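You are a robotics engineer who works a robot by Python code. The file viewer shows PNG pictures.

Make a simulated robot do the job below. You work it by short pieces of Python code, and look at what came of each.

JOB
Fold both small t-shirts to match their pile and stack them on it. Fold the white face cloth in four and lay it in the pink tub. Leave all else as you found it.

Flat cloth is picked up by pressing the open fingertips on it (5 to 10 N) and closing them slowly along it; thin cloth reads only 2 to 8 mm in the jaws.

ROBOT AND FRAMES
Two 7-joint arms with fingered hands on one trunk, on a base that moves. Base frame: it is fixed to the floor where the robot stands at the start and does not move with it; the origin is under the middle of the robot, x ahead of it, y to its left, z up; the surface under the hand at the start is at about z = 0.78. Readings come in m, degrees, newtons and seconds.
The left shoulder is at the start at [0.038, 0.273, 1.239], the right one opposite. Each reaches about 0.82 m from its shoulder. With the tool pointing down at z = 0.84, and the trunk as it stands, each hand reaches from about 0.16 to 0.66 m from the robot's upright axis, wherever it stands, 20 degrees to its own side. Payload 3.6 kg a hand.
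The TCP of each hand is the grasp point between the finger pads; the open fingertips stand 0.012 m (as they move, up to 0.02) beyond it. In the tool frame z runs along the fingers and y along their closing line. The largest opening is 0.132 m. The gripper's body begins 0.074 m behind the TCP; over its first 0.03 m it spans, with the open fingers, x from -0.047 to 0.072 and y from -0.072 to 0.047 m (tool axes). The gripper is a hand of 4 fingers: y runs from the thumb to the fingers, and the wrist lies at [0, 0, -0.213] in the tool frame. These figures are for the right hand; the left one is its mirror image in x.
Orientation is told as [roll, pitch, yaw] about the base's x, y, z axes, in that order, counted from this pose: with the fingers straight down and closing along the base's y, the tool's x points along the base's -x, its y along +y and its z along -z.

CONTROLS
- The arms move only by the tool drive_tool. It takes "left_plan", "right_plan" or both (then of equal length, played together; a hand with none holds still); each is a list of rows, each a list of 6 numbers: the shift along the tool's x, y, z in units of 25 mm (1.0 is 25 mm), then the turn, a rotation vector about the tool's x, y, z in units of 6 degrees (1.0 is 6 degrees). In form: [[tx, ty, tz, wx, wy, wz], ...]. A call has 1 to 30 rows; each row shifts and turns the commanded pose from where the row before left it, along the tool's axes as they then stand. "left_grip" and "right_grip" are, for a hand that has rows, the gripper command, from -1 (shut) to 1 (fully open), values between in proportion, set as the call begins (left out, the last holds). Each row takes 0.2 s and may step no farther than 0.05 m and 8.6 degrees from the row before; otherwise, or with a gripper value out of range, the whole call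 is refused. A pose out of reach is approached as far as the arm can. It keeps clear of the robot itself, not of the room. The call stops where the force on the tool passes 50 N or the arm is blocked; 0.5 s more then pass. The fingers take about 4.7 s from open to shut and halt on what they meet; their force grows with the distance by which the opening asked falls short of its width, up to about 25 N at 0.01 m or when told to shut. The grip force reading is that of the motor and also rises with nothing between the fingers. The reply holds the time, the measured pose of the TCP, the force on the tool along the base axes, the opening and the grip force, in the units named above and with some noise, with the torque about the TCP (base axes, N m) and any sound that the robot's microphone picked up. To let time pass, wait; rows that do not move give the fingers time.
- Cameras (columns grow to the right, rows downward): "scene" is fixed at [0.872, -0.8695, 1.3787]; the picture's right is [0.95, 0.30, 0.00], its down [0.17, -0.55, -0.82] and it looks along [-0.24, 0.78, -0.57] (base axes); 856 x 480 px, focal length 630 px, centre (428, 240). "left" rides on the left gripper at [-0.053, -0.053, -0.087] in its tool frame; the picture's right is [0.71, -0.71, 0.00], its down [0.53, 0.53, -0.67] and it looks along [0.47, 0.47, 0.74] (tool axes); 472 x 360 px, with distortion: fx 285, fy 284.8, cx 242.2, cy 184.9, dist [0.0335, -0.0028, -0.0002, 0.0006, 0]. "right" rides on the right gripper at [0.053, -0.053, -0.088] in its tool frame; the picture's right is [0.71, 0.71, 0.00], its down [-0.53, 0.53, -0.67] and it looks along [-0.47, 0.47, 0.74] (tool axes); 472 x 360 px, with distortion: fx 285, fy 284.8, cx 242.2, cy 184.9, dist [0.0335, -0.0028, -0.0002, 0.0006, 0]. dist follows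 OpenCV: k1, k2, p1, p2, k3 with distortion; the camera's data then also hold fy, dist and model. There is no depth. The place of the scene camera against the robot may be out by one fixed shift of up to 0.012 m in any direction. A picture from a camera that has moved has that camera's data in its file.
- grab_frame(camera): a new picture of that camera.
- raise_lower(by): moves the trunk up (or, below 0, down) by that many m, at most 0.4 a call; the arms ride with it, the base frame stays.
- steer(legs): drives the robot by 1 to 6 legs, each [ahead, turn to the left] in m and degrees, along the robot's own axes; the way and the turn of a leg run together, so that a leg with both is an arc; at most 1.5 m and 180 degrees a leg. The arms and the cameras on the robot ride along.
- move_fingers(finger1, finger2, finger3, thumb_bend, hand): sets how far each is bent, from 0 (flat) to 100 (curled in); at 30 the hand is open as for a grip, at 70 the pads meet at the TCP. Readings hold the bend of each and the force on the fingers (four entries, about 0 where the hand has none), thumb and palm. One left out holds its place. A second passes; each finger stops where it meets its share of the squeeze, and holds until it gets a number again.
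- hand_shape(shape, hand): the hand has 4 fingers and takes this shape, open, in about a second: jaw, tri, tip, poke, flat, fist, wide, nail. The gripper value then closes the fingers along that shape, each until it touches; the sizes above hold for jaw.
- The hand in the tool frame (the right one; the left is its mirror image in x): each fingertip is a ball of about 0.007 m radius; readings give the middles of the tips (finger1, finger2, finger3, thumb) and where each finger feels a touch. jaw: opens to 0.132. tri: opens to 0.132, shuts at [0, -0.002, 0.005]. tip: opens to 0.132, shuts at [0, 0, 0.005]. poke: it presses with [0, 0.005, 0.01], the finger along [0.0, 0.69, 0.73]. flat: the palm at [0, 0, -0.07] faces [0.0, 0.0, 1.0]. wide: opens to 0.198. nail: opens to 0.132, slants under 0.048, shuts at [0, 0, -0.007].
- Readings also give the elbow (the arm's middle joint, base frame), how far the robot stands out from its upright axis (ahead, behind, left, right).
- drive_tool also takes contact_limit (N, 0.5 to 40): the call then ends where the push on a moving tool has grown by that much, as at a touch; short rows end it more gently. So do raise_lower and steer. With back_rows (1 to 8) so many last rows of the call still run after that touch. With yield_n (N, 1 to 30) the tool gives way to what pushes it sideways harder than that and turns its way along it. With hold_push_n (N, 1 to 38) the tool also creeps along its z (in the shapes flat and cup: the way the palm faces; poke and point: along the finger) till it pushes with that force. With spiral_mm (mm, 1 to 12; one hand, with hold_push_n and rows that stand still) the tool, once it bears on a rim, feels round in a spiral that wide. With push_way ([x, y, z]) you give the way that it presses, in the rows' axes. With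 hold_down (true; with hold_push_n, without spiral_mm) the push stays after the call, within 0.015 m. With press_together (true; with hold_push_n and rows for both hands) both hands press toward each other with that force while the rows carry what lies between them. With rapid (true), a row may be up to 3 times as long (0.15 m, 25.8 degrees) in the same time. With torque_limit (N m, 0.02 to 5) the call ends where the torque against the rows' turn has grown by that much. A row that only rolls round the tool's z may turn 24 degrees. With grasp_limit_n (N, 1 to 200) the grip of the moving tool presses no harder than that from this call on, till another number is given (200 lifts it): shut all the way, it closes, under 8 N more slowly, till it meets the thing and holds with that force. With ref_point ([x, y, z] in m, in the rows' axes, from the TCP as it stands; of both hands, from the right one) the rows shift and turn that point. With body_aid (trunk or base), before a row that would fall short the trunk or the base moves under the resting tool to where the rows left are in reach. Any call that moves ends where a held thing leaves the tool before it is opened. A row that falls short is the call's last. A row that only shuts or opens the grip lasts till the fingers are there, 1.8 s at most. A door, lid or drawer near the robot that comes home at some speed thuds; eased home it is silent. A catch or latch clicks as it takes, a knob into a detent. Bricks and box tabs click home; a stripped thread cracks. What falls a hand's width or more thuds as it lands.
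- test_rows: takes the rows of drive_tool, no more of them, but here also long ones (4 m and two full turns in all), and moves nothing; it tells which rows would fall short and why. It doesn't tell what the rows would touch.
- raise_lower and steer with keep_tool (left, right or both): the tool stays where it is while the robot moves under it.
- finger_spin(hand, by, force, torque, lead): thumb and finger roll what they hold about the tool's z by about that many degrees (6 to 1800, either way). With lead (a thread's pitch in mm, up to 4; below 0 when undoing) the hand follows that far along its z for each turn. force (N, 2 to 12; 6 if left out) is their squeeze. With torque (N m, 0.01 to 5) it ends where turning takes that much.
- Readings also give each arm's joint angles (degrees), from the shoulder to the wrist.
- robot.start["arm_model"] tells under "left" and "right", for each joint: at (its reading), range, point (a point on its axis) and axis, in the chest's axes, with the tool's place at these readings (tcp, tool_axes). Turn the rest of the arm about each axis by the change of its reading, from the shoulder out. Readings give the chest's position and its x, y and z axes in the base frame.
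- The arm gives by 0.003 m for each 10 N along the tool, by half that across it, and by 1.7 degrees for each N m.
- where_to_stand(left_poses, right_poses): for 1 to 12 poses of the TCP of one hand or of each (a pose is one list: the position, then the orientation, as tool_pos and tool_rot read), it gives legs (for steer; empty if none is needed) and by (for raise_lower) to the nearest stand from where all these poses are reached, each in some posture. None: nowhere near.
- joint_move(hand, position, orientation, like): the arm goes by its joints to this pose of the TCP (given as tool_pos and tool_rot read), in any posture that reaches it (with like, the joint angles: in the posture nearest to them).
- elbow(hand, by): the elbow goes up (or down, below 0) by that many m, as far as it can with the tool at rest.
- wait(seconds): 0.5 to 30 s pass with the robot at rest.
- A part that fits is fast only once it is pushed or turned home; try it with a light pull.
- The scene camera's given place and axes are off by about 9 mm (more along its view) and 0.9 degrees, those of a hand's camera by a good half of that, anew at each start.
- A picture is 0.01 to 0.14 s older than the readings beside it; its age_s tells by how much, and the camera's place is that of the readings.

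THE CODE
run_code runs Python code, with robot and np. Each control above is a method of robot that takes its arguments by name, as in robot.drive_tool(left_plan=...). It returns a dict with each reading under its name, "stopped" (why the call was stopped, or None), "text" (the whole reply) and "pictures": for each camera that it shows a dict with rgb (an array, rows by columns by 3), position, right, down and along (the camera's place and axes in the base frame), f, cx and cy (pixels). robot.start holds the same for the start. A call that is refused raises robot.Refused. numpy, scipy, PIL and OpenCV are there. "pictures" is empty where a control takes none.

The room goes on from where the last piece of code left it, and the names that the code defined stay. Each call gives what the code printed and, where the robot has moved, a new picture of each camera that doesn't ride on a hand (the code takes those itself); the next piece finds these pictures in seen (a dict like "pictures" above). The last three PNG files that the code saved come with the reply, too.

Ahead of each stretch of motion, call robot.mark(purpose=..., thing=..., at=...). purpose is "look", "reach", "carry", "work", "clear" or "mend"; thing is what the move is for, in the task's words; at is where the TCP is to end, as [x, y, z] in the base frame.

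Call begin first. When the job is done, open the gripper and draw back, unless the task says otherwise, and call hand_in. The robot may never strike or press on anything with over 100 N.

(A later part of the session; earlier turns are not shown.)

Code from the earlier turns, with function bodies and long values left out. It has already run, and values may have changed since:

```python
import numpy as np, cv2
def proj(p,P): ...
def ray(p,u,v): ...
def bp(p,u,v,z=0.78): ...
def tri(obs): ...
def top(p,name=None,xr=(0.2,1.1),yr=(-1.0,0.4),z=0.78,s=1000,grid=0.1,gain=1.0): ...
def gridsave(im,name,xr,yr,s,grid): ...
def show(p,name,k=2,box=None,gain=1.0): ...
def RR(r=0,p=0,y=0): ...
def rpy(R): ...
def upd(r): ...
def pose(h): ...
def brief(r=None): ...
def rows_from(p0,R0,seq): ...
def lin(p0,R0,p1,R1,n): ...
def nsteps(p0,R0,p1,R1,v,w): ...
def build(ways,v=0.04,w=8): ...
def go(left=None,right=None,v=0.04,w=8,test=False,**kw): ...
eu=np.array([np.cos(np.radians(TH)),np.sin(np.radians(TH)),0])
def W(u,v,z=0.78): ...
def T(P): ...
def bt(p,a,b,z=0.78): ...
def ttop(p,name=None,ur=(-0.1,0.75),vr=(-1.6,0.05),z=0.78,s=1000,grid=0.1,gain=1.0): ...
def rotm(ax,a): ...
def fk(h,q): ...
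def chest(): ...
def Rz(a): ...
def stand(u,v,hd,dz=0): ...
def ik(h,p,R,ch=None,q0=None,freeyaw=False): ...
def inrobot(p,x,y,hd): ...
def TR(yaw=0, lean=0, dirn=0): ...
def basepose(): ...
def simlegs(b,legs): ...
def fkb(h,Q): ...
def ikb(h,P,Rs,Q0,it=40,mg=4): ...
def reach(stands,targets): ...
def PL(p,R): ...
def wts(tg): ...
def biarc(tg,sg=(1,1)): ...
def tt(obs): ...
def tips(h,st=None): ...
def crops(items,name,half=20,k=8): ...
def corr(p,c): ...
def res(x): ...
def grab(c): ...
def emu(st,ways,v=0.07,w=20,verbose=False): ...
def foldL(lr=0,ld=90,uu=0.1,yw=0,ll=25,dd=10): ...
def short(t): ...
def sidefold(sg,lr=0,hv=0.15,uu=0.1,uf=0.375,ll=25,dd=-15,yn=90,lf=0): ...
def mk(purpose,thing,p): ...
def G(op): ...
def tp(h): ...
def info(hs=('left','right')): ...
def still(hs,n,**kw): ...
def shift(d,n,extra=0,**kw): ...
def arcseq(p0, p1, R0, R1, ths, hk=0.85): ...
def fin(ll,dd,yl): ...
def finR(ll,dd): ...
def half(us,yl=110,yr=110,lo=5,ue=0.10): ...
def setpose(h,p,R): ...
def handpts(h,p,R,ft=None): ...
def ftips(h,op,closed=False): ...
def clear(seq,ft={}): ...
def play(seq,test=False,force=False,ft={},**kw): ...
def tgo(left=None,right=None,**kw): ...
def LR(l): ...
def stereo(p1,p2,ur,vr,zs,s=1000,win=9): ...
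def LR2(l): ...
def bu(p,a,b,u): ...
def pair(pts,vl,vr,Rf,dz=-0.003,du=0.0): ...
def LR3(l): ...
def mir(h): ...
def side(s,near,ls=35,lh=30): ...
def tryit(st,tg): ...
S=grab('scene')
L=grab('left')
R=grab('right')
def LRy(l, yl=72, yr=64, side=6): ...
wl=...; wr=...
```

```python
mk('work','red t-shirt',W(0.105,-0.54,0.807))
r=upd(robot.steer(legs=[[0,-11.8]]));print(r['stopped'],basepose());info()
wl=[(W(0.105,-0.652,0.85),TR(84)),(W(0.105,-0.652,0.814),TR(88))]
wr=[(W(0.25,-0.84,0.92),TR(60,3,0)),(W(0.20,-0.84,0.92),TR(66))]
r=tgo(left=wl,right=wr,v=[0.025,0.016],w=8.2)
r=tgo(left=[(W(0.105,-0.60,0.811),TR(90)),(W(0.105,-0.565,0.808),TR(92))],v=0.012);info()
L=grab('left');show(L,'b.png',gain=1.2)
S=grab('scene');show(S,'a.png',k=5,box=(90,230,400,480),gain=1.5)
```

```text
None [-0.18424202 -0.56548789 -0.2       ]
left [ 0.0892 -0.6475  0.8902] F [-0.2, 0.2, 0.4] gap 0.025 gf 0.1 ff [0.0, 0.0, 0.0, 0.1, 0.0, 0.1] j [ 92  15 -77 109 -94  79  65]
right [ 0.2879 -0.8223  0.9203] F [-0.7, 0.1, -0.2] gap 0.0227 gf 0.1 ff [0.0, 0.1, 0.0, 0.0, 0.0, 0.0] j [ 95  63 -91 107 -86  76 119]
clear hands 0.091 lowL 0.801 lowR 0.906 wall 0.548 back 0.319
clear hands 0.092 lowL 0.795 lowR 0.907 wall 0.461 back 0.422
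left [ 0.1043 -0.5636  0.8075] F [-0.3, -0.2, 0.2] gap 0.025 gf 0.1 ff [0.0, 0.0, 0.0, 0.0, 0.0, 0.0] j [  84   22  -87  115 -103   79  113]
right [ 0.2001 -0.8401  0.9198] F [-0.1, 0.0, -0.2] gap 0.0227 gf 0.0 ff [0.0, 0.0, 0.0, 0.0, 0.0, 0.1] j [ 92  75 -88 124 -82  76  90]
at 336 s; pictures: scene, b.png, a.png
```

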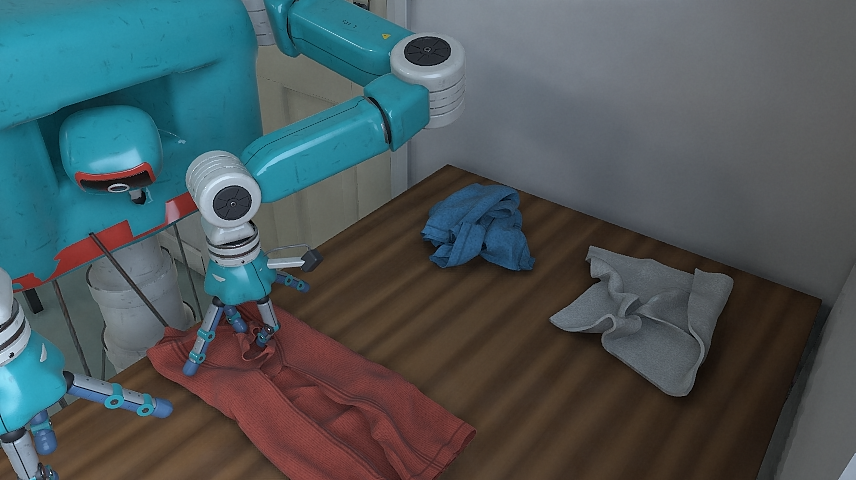

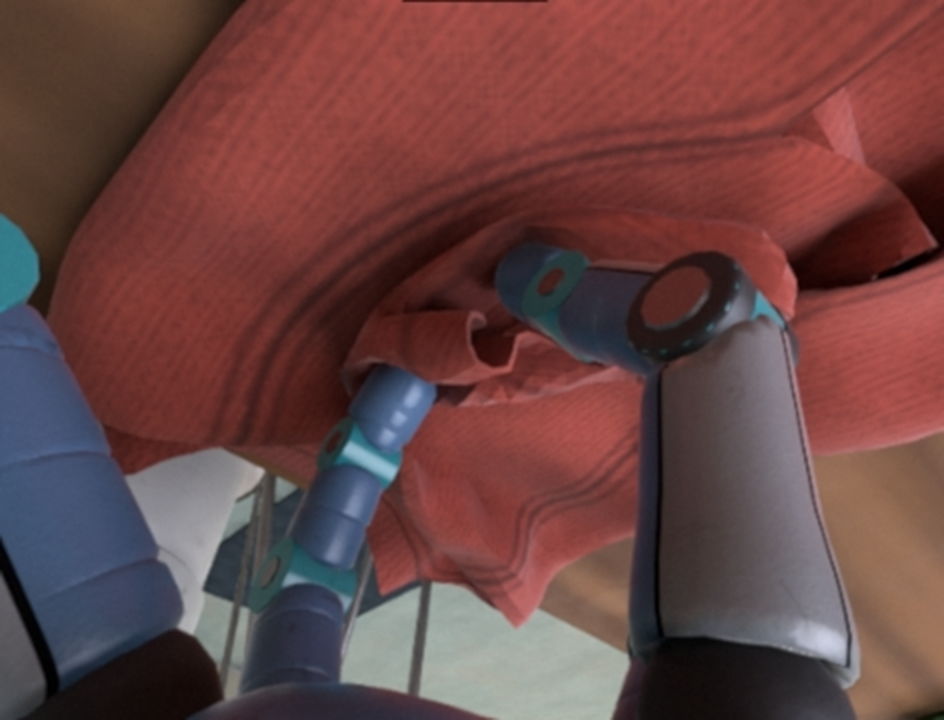

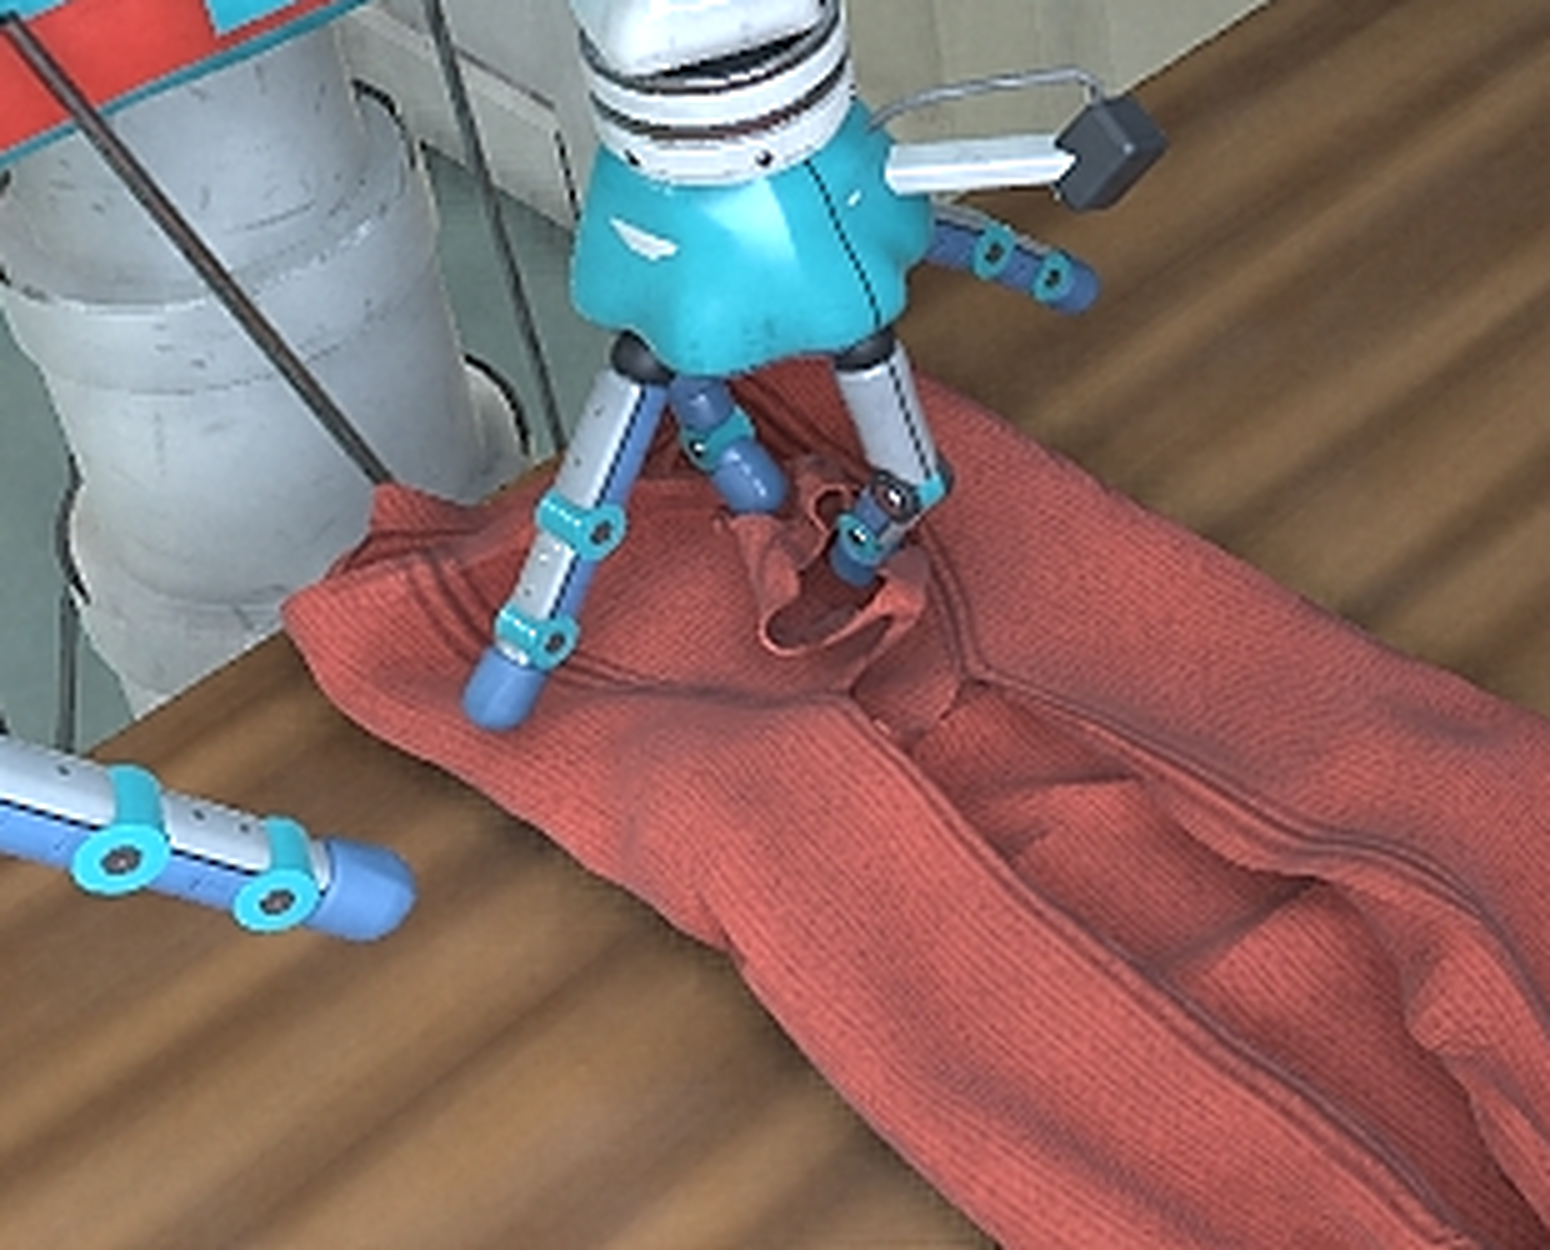

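```python
r=tgo(left=[(W(0.104,-0.538,0.812),TR(92)),(W(0.10,-0.52,0.83),TR(90))],v=0.011)
mk('reach','red t-shirt',W(0.05,-0.518,0.80))
RL,RRr=LRy(0,72,64,5)
r=tgo(left=[(W(0.052,-0.512,0.865),RL)],right=[(W(0.05,-0.70,0.865),RRr)],v=0.03,left_grip=G(0.032),right_grip=G(0.032));info()
L=grab('left');R=grab('right')
S=grab('scene');show(S,'a.png',k=5,box=(90,230,400,480),gain=1.5)
ttop(L,'b.png',ur=(-0.05,0.2),vr=(-0.73,-0.47),z=0.79,s=4000,gain=1.4,grid=0.025)
ttop(R,'c.png',ur=(-0.05,0.2),vr=(-0.73,-0.47),z=0.79,s=4000,gain=1.4,grid=0.025)
```

```text
clear hands 0.176 lowL 0.795 lowR 0.907 wall 0.416 back 0.422
clear hands 0.053 lowL 0.819 lowR 0.852 wall 0.412 back 0.428
Traceback (most recent call last):
  File "code108", line 4, in <module>
    r=tgo(left=[(W(0.052,-0.512,0.865),RL)],right=[(W(0.05,-0.70,0.865),RRr)],v=0.03,left_grip=G(0.032),right_grip=G(0.032));info()
  File "code53", line 44, in tgo
    if 'every row' not in t['text']: raise Exception(t['text'])
                                     ^^^^^^^^^^^^^^^^^^^^^^^^^^
Exception: right hand would fall short: row 8 (row 8: joint 4, 7 at its end (1 is at the shoulder); short by 0.01 m and 0.0 degrees; the last pose is in reach with the trunk moved by 0.05 m; with body_aid the robot looks for a place from which the rows are in reach)
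left fingertips at the last pose, as now bent (base frame): [[0.508, -0.215, 0.867], [0.433, -0.279, 0.859], [0.39, -0.363, 0.879], [0.463, -0.303, 0.86]]
right fingertips at the last pose, as now bent (base frame): [[0.311, -0.533, 0.867], [0.368, -0.453, 0.861], [0.449, -0.402, 0.882], [0.393, -0.479, 0.86]]
at 338 s; pictures: scene
```

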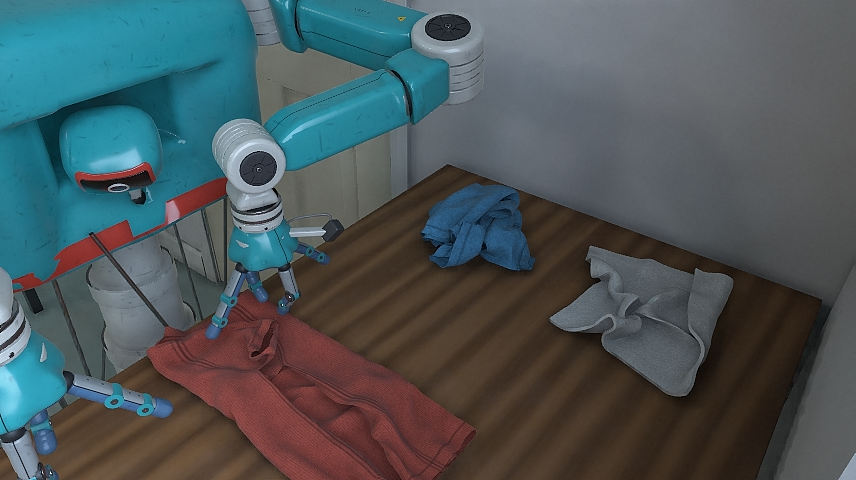

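```python
L=grab('left');R=grab('right')
S=grab('scene');show(S,'a.png',k=6,box=(120,270,350,450),gain=1.5)
show(L,'b.png',gain=1.2)
ttop(R,'c.png',ur=(-0.05,0.25),vr=(-0.73,-0.47),z=0.79,s=3600,gain=1.4,grid=0.025)
```

```text
at 338 s; pictures: a.png, b.png, c.png
```

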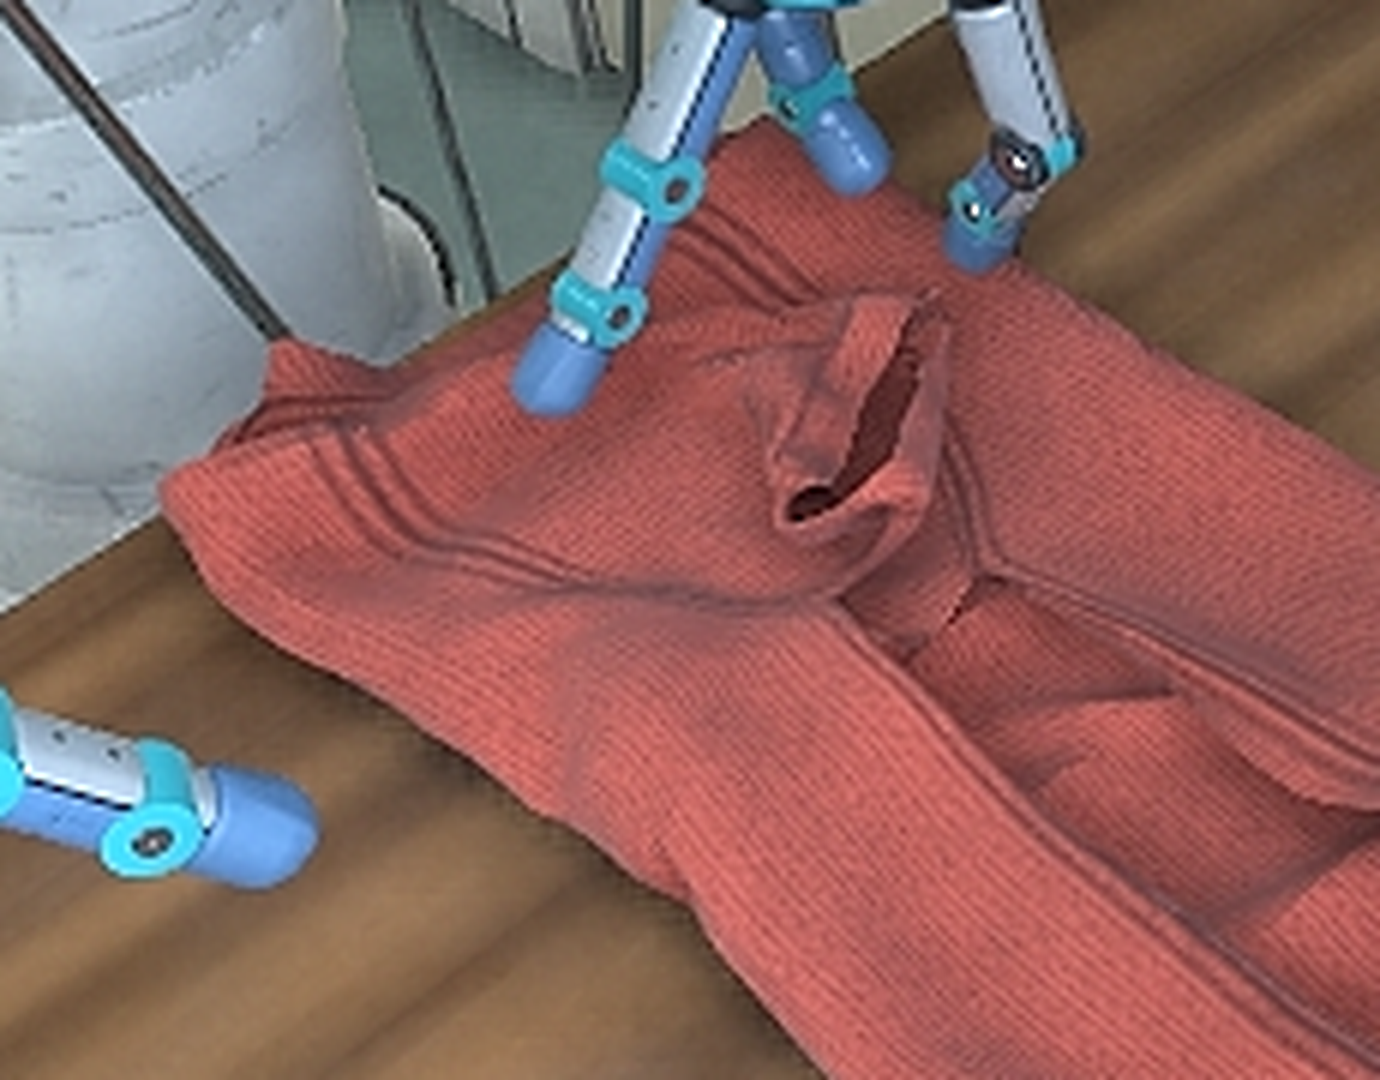

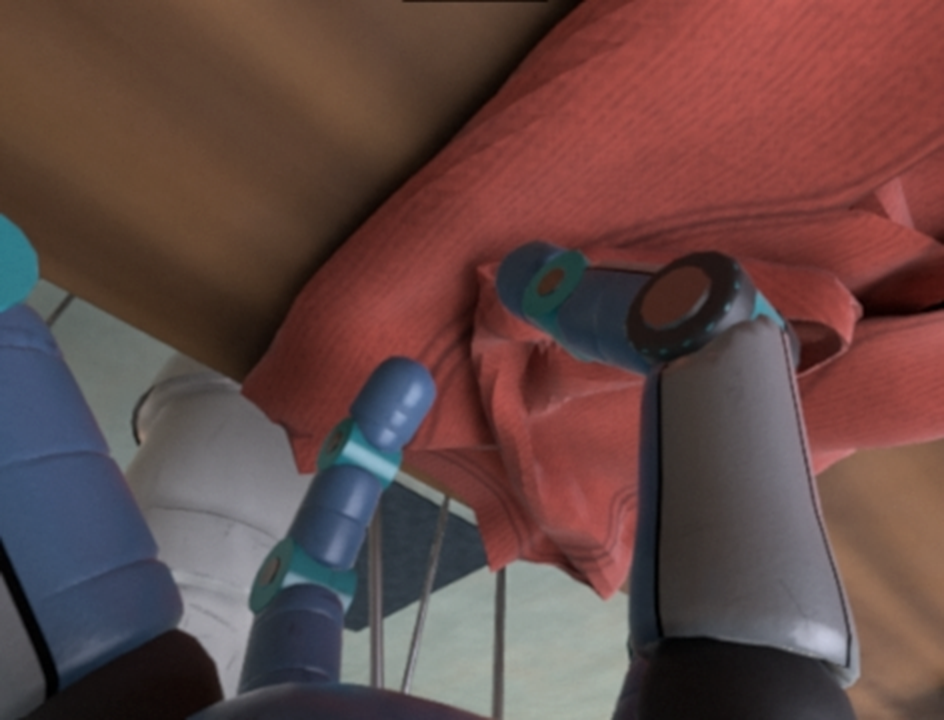

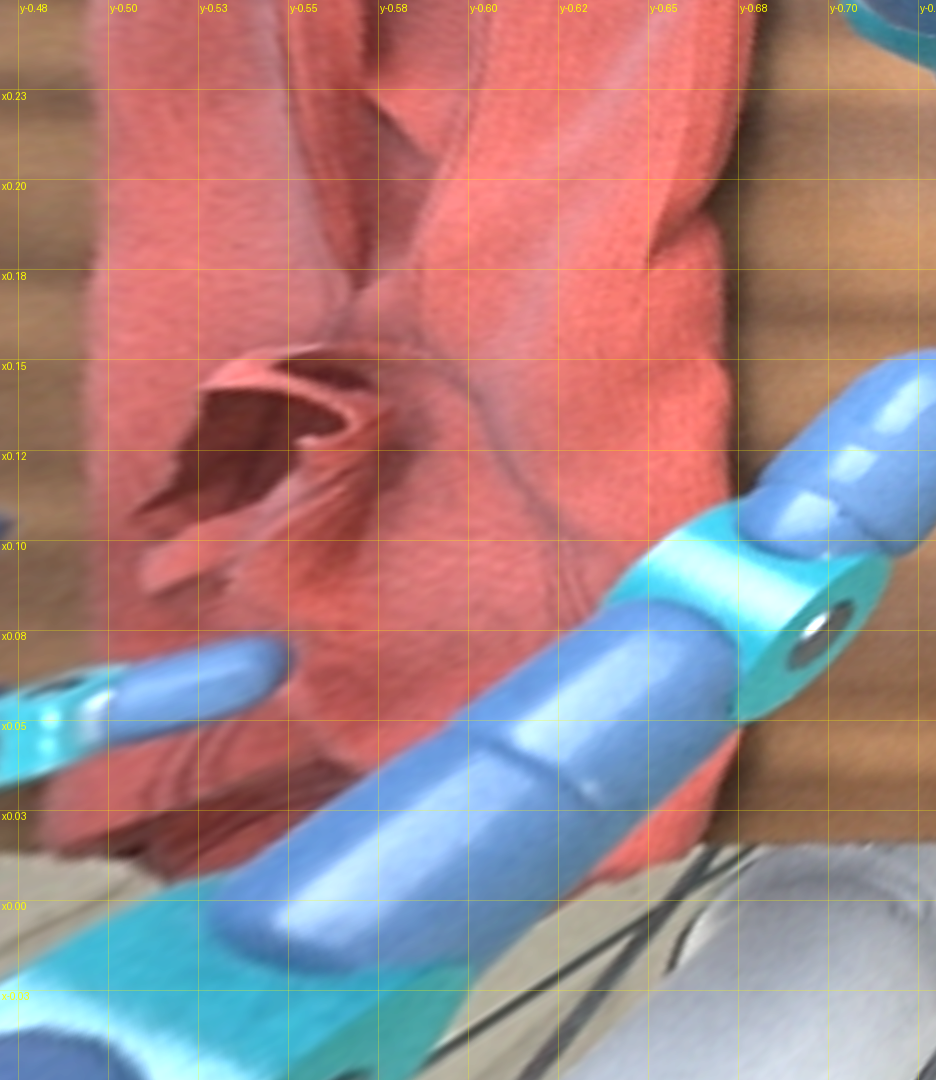

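```python
RL,RRr=LRy(0,74,66,6)
wl=[(W(0.055,-0.514,0.85),RL),(W(0.052,-0.517,0.85),RL)];wr=[(W(0.10,-0.70,0.875),RRr),(W(0.054,-0.655,0.85),RRr)]
t=go(left=wl+[(W(0.051,-0.517,0.797),None)],right=wr+[(W(0.051,-0.654,0.793),None)],test=True)
if 'every row' in t['text']:
    r=tgo(left=wl,right=wr,v=[0.03,0.02],left_grip=G(0.032),right_grip=G(0.032));info()
L=grab('left');R=grab('right');show(R,'a.png')
ttop(L,'b.png',ur=(-0.05,0.15),vr=(-0.73,-0.47),z=0.79,s=4000,gain=1.4,grid=0.025)
ttop(R,'c.png',ur=(-0.05,0.15),vr=(-0.73,-0.47),z=0.79,s=4000,gain=1.4,grid=0.025)
```

```text
clear hands 0.019 lowL 0.784 lowR 0.780 wall 0.413 back 0.429
every row is in reach
left fingertips at the last pose, as now bent (base frame): [[0.503, -0.217, 0.797], [0.43, -0.284, 0.791], [0.391, -0.369, 0.812], [0.461, -0.307, 0.792]]
right fingertips at the last pose, as now bent (base frame): [[0.33, -0.492, 0.794], [0.384, -0.41, 0.79], [0.463, -0.357, 0.812], [0.41, -0.435, 0.788]]
clear hands 0.019 lowL 0.818 lowR 0.837 wall 0.413 back 0.428
left [ 0.0514 -0.5163  0.8501] F [-0.1, 0.1, 0.2] gap 0.0307 gf 0.1 ff [0.0, 0.0, 0.0, 0.0, 0.0, 0.1] j [  85   33  -85  136 -105   77  106]
right [ 0.053  -0.6557  0.8507] F [0.1, 0.3, -0.1] gap 0.032 gf 0.1 ff [0.0, 0.1, 0.0, 0.0, 0.0, 0.1] j [  90   39  -90  140 -104   71  144]
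at 340 s; pictures: scene, a.png, b.png, c.png
```

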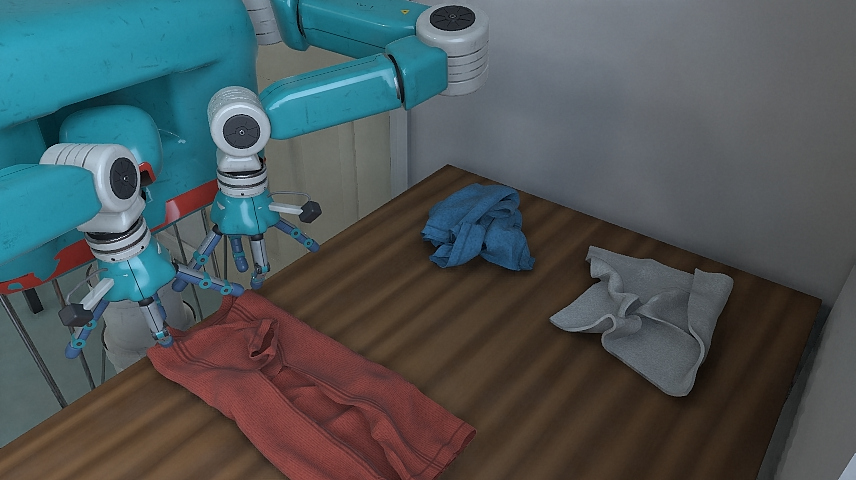

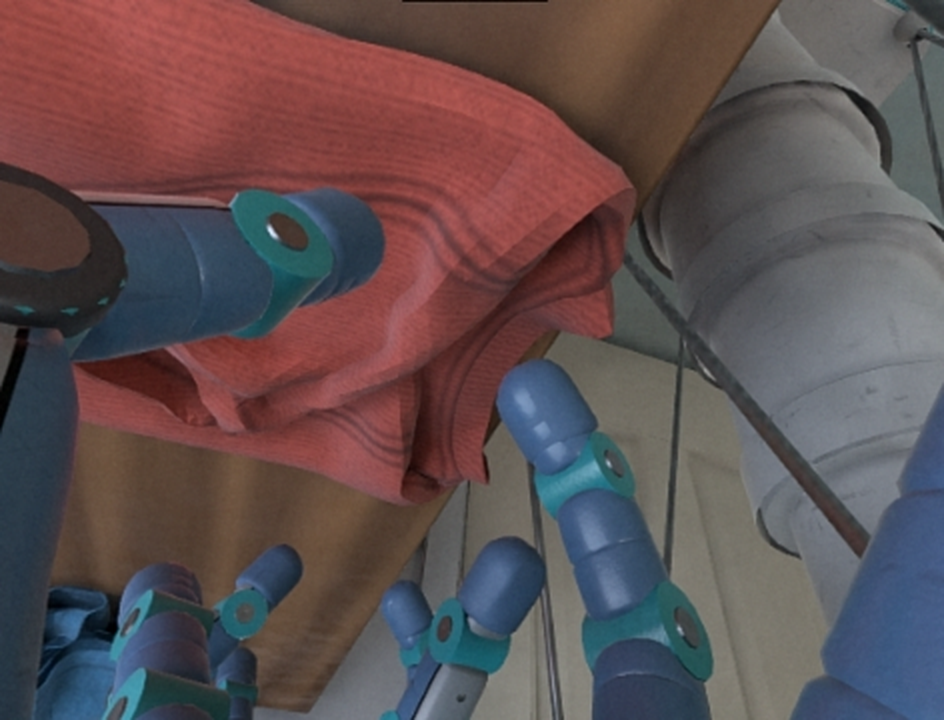

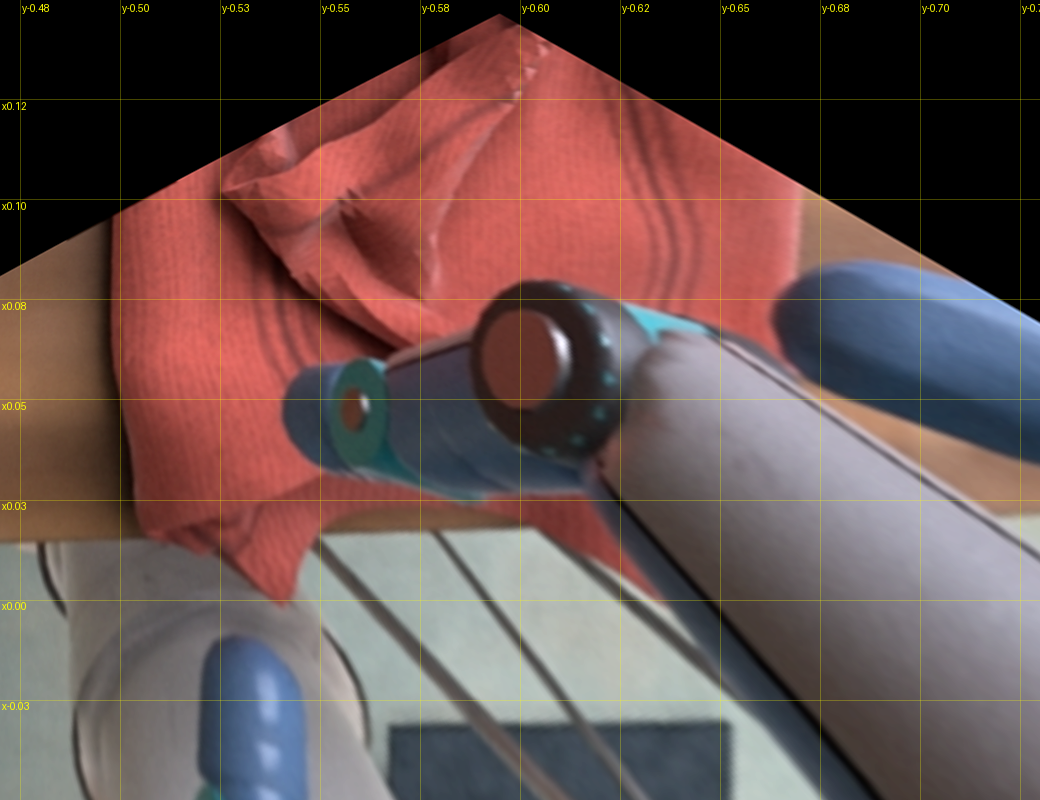

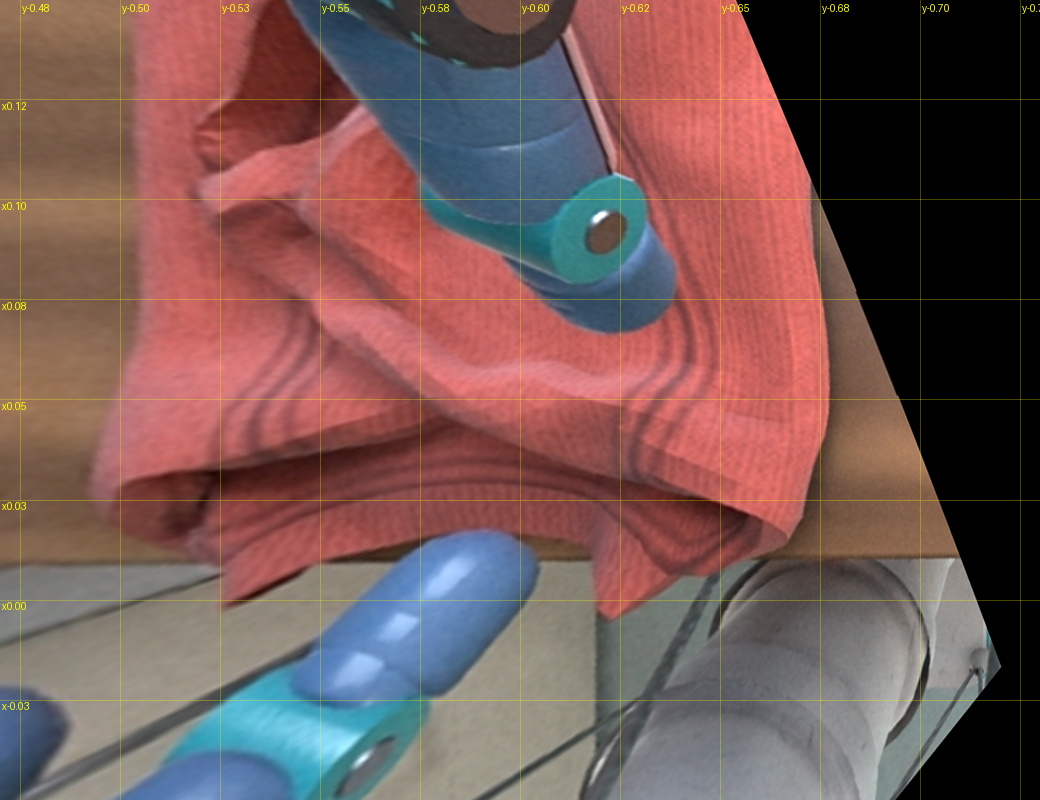

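```python
r=tgo(left=[(W(0.054,-0.520,0.803),None)],right=[(W(0.054,-0.653,0.80),None)],v=0.016)
r=still(['left','right'],7,hold_push_n=7);info()
R=grab('right');show(R,'a.png',k=1.5)
r=shift({'left':0.011*eu,'right':0.011*eu},5,extra=3,hold_push_n=7,left_grip=-1,right_grip=-1);info()
mk('work','red t-shirt',W(0.305,-0.52,0.83))
f=lambda l:LRy(l,74,66,6)
wl,wr=pair([(0.06,0.84,-3)],-0.52,-0.654,f)
r=tgo(left=wl,right=wr,v=0.014,w=5);info()
L=grab('left');R=grab('right');show(L,'b.png');show(R,'c.png')
```

```text
clear hands 0.015 lowL 0.790 lowR 0.786 wall 0.415 back 0.539
left [ 0.0539 -0.5214  0.7971] F [-0.3, 1.4, 6.3] gap 0.0336 gf 0.1 ff [0.0, 0.1, 0.0, 0.0, 0.0, 0.1] j [  80   30  -91  131 -113   75  104]
right [ 0.0541 -0.6516  0.7942] F [0.2, -1.3, 6.9] gap 0.033 gf 0.0 ff [0.1, 0.0, 0.1, 0.0, 0.0, 0.0] j [  83   35  -97  135 -115   69  145]
left [ 0.0651 -0.521   0.7964] F [0.3, -0.6, 3.6] gap 0.0061 gf 25.1 ff [0.0, 0.0, 0.0, 0.0, 0.0, 0.1] j [  80   31  -91  130 -112   74  102]
right [ 0.0655 -0.651   0.7944] F [-0.6, 0.4, 4.4] gap 0.001 gf 24.8 ff [0.0, 0.1, 0.0, 0.0, 0.0, 0.0] j [  84   36  -97  134 -113   68  142]
clear hands 0.021 lowL 0.789 lowR 0.785 wall 0.425 back 0.528
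left [ 0.0607 -0.5199  0.8389] F [-0.1, 0.0, 0.1] gap 0.0061 gf 24.6 ff [0.1, 0.0, 0.1, 0.1, 0.0, 0.1] j [  83   33  -85  132 -103   75  100]
right [ 0.059  -0.6543  0.8354] F [0.4, 0.4, -0.1] gap 0.0006 gf 24.8 ff [0.1, 0.1, 0.0, 0.1, 0.0, 0.0] j [  87   39  -91  136 -103   69  140]
at 348 s; pictures: scene, a.png, b.png, c.png
```

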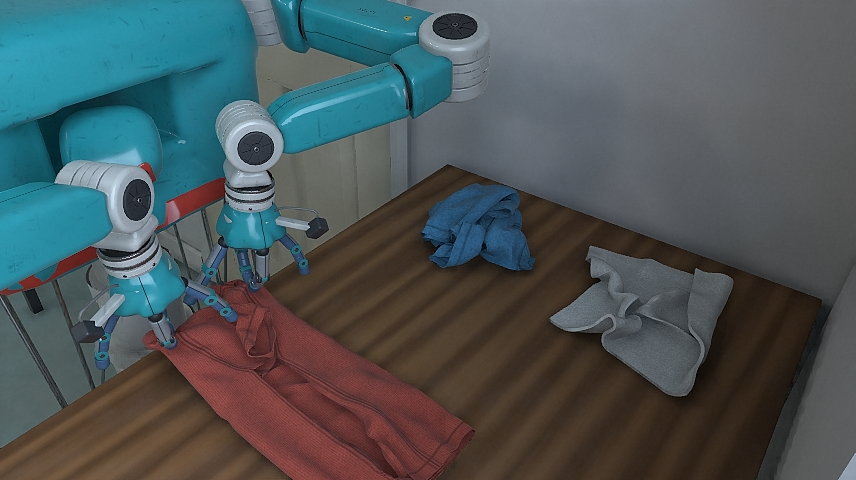

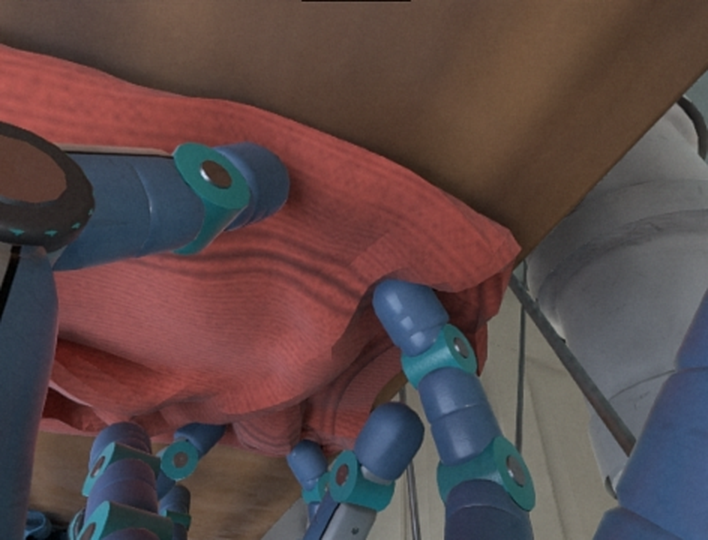

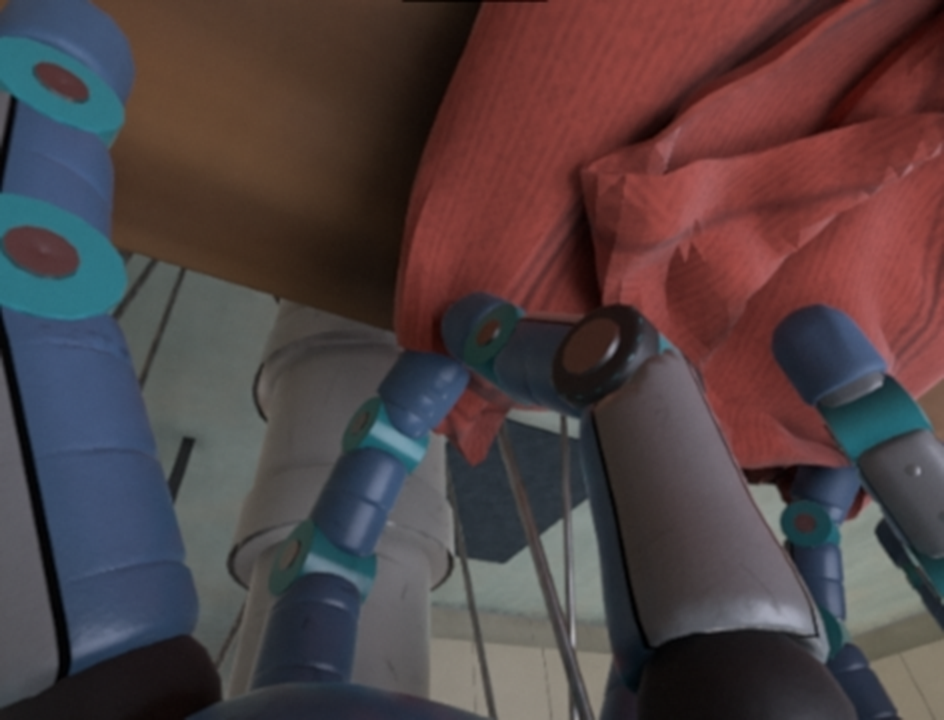

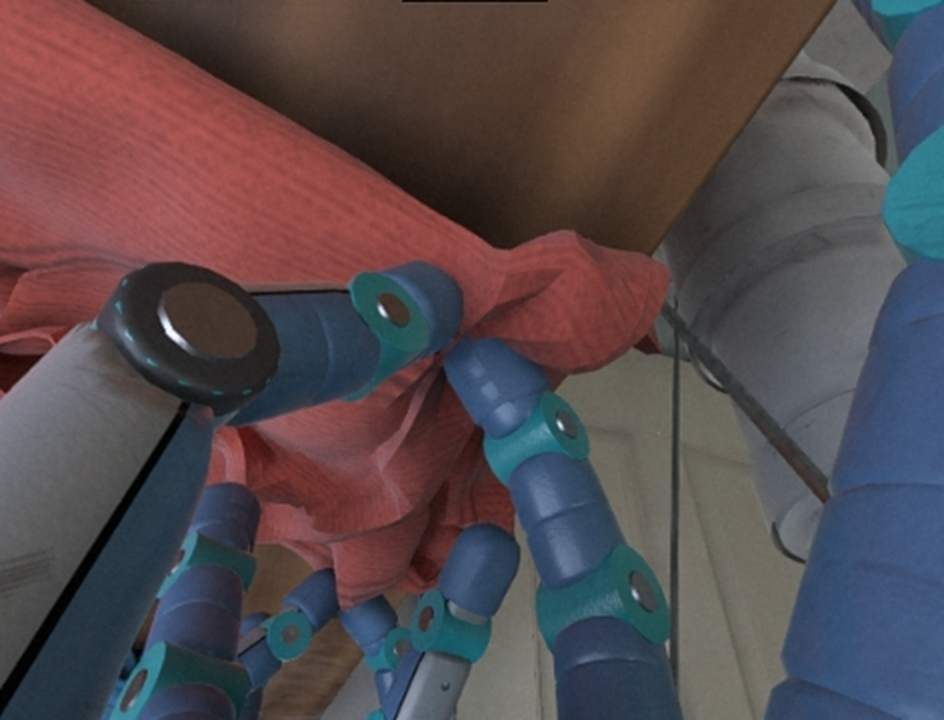

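```python
wl,wr=pair([(0.062,0.89,-4),(0.075,0.935,-7),(0.12,0.945,-12)],-0.52,-0.655,f)
r=tgo(left=wl,right=wr,v=0.018,w=5);info()
S=grab('scene');show(S,'a.png',k=4,box=(70,180,500,480),gain=1.5)
ttop(S,'b.png',ur=(-0.05,0.5),vr=(-0.85,-0.4),z=0.787,s=2000,gain=1.4,grid=0.05)
R=grab('right');show(R,'c.png')
```

```text
clear hands 0.025 lowL 0.824 lowR 0.823 wall 0.429 back 0.455
left [ 0.1193 -0.5201  0.9448] F [-0.3, -0.1, 0.2] gap 0.0061 gf 25.5 ff [0.1, 0.1, 0.0, 0.0, 0.0, 0.0] j [ 90  40 -71 118 -74  82  80]
right [ 0.1214 -0.6553  0.9414] F [1.1, 0.2, 0.4] gap 0.0006 gf 24.9 ff [0.0, 0.0, 0.1, 0.1, 0.0, 0.0] j [ 95  47 -78 121 -70  77 115]
at 353 s; pictures: scene, a.png, b.png, c.png
```

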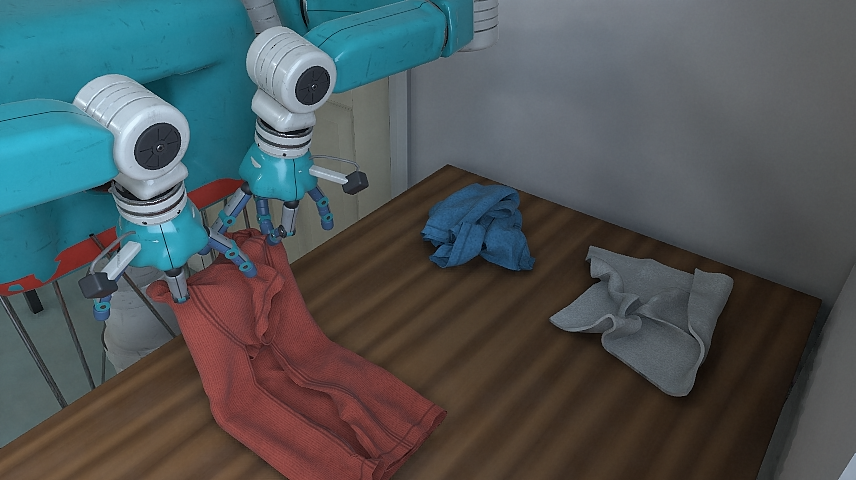

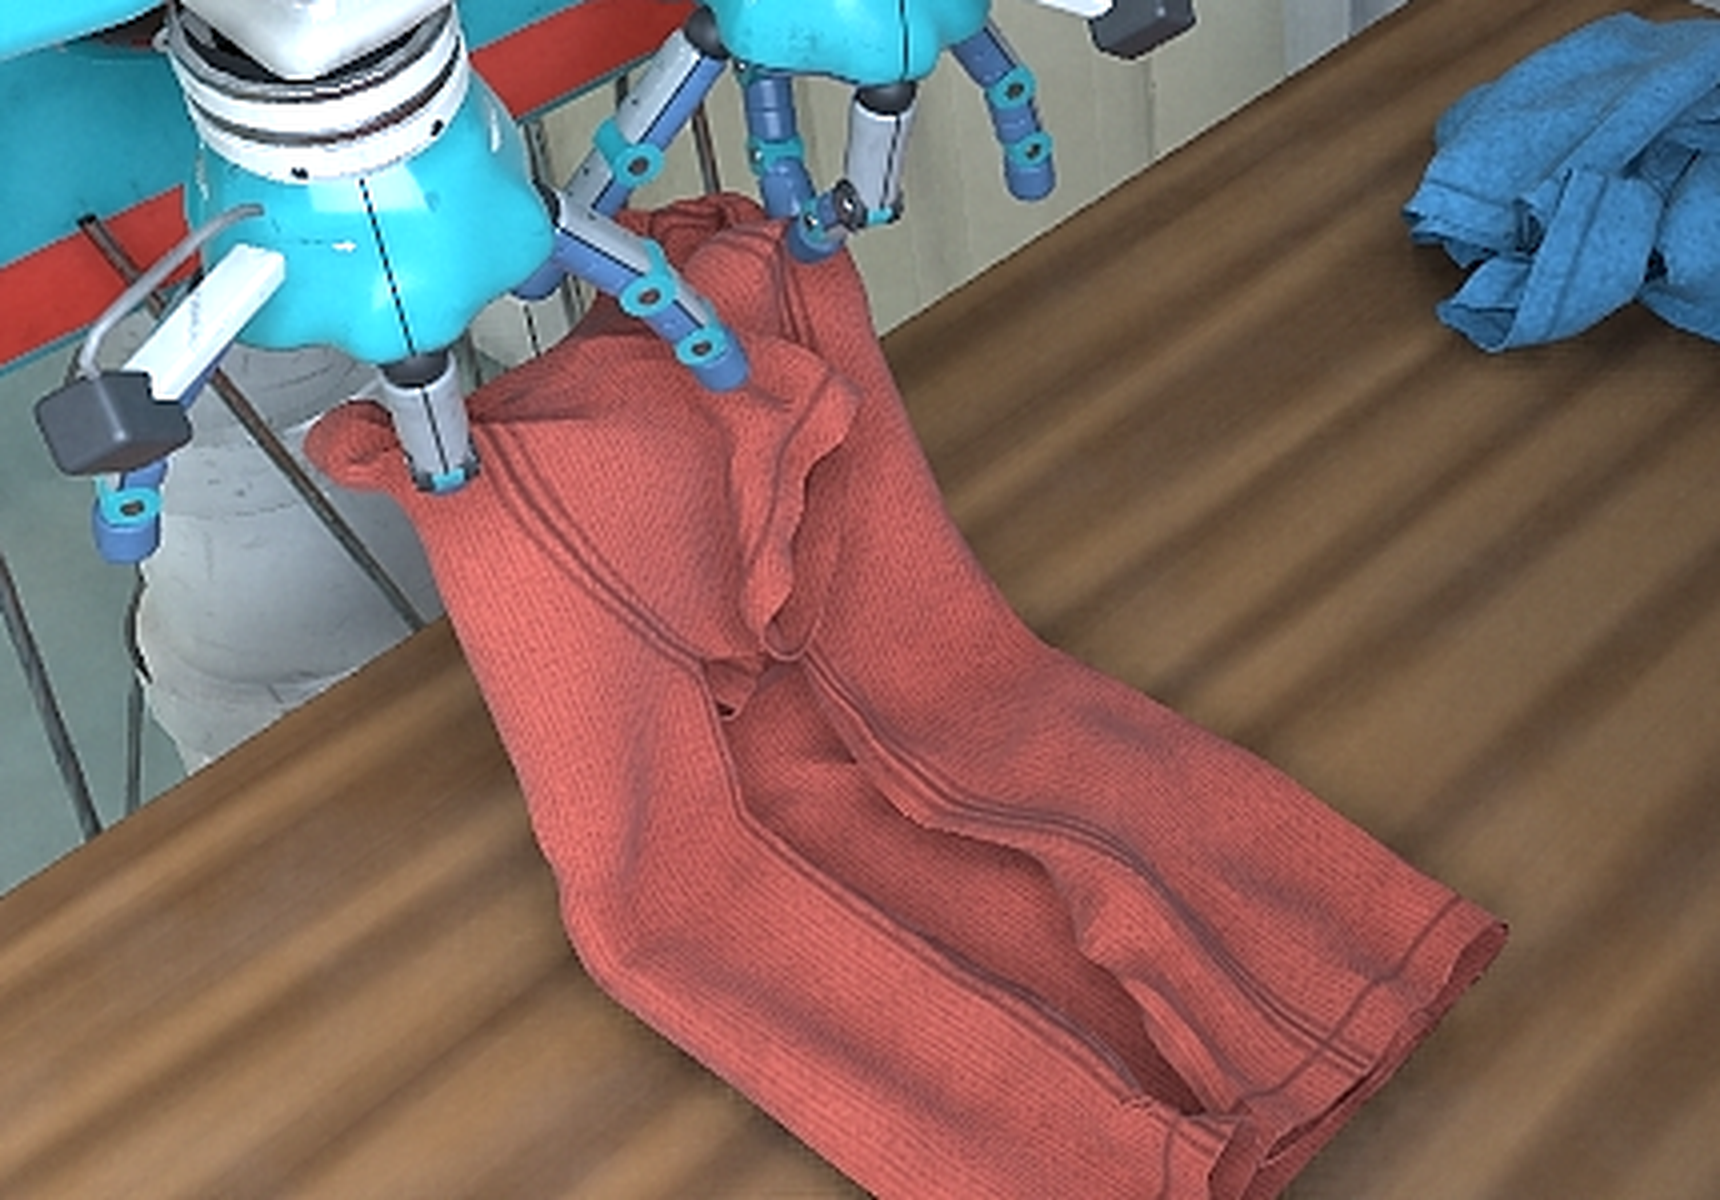

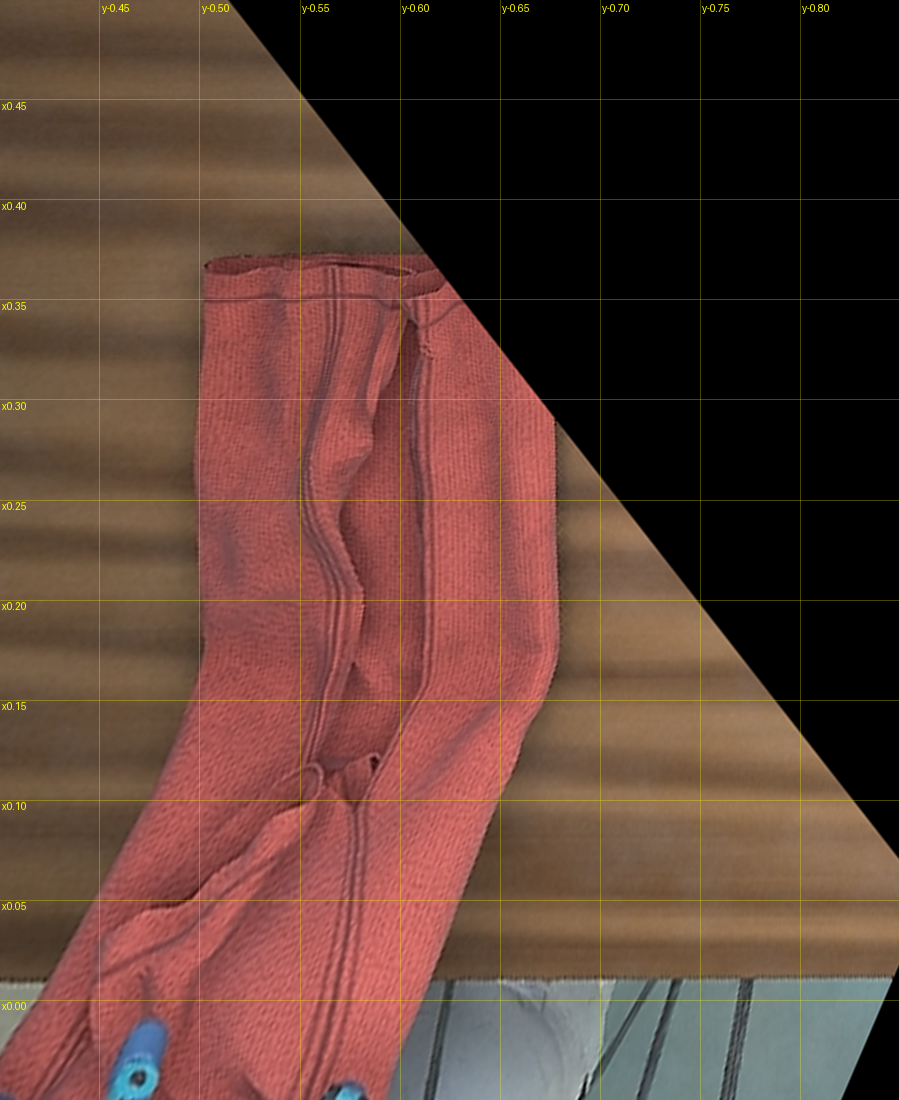

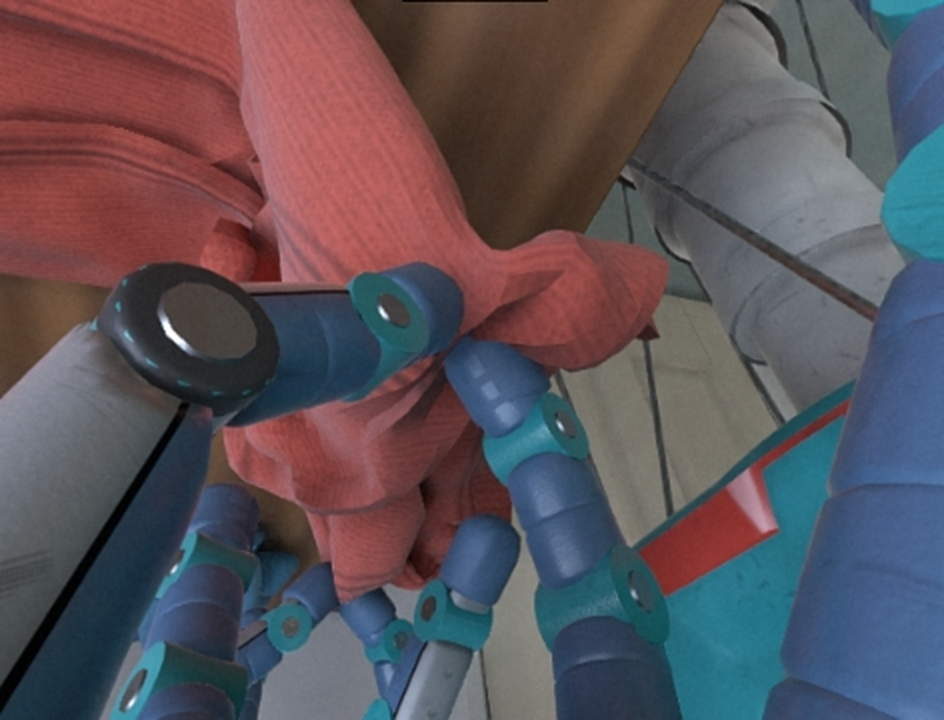

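```python
wl,wr=pair([(0.17,0.938,-17),(0.225,0.915,-23),(0.27,0.878,-29),(0.298,0.832,-34)],-0.521,-0.656,f)
r=tgo(left=wl,right=wr,v=0.018,w=5);info()
S=grab('scene');show(S,'a.png',k=4,box=(130,220,530,480),gain=1.5)
ttop(S,'b.png',ur=(0.05,0.45),vr=(-0.8,-0.4),z=0.79,s=2500,gain=1.4,grid=0.05)
L=grab('left');show(L,'c.png')
```

```text
clear hands 0.027 lowL 0.802 lowR 0.808 wall 0.430 back 0.205
left [ 0.2972 -0.5203  0.8312] F [-0.2, 0.1, 0.4] gap 0.0061 gf 25.5 ff [0.1, 0.1, 0.1, 0.1, 0.0, 0.0] j [ 84   7 -78  26 -68 104  19]
right [ 0.2978 -0.6543  0.8287] F [2.4, -0.2, 1.7] gap 0.0003 gf 25.5 ff [0.0, 0.1, 0.1, 0.1, 0.0, 0.1] j [ 84  15 -83  35 -62 101  59]
at 360 s; pictures: scene, a.png, b.png, c.png
```

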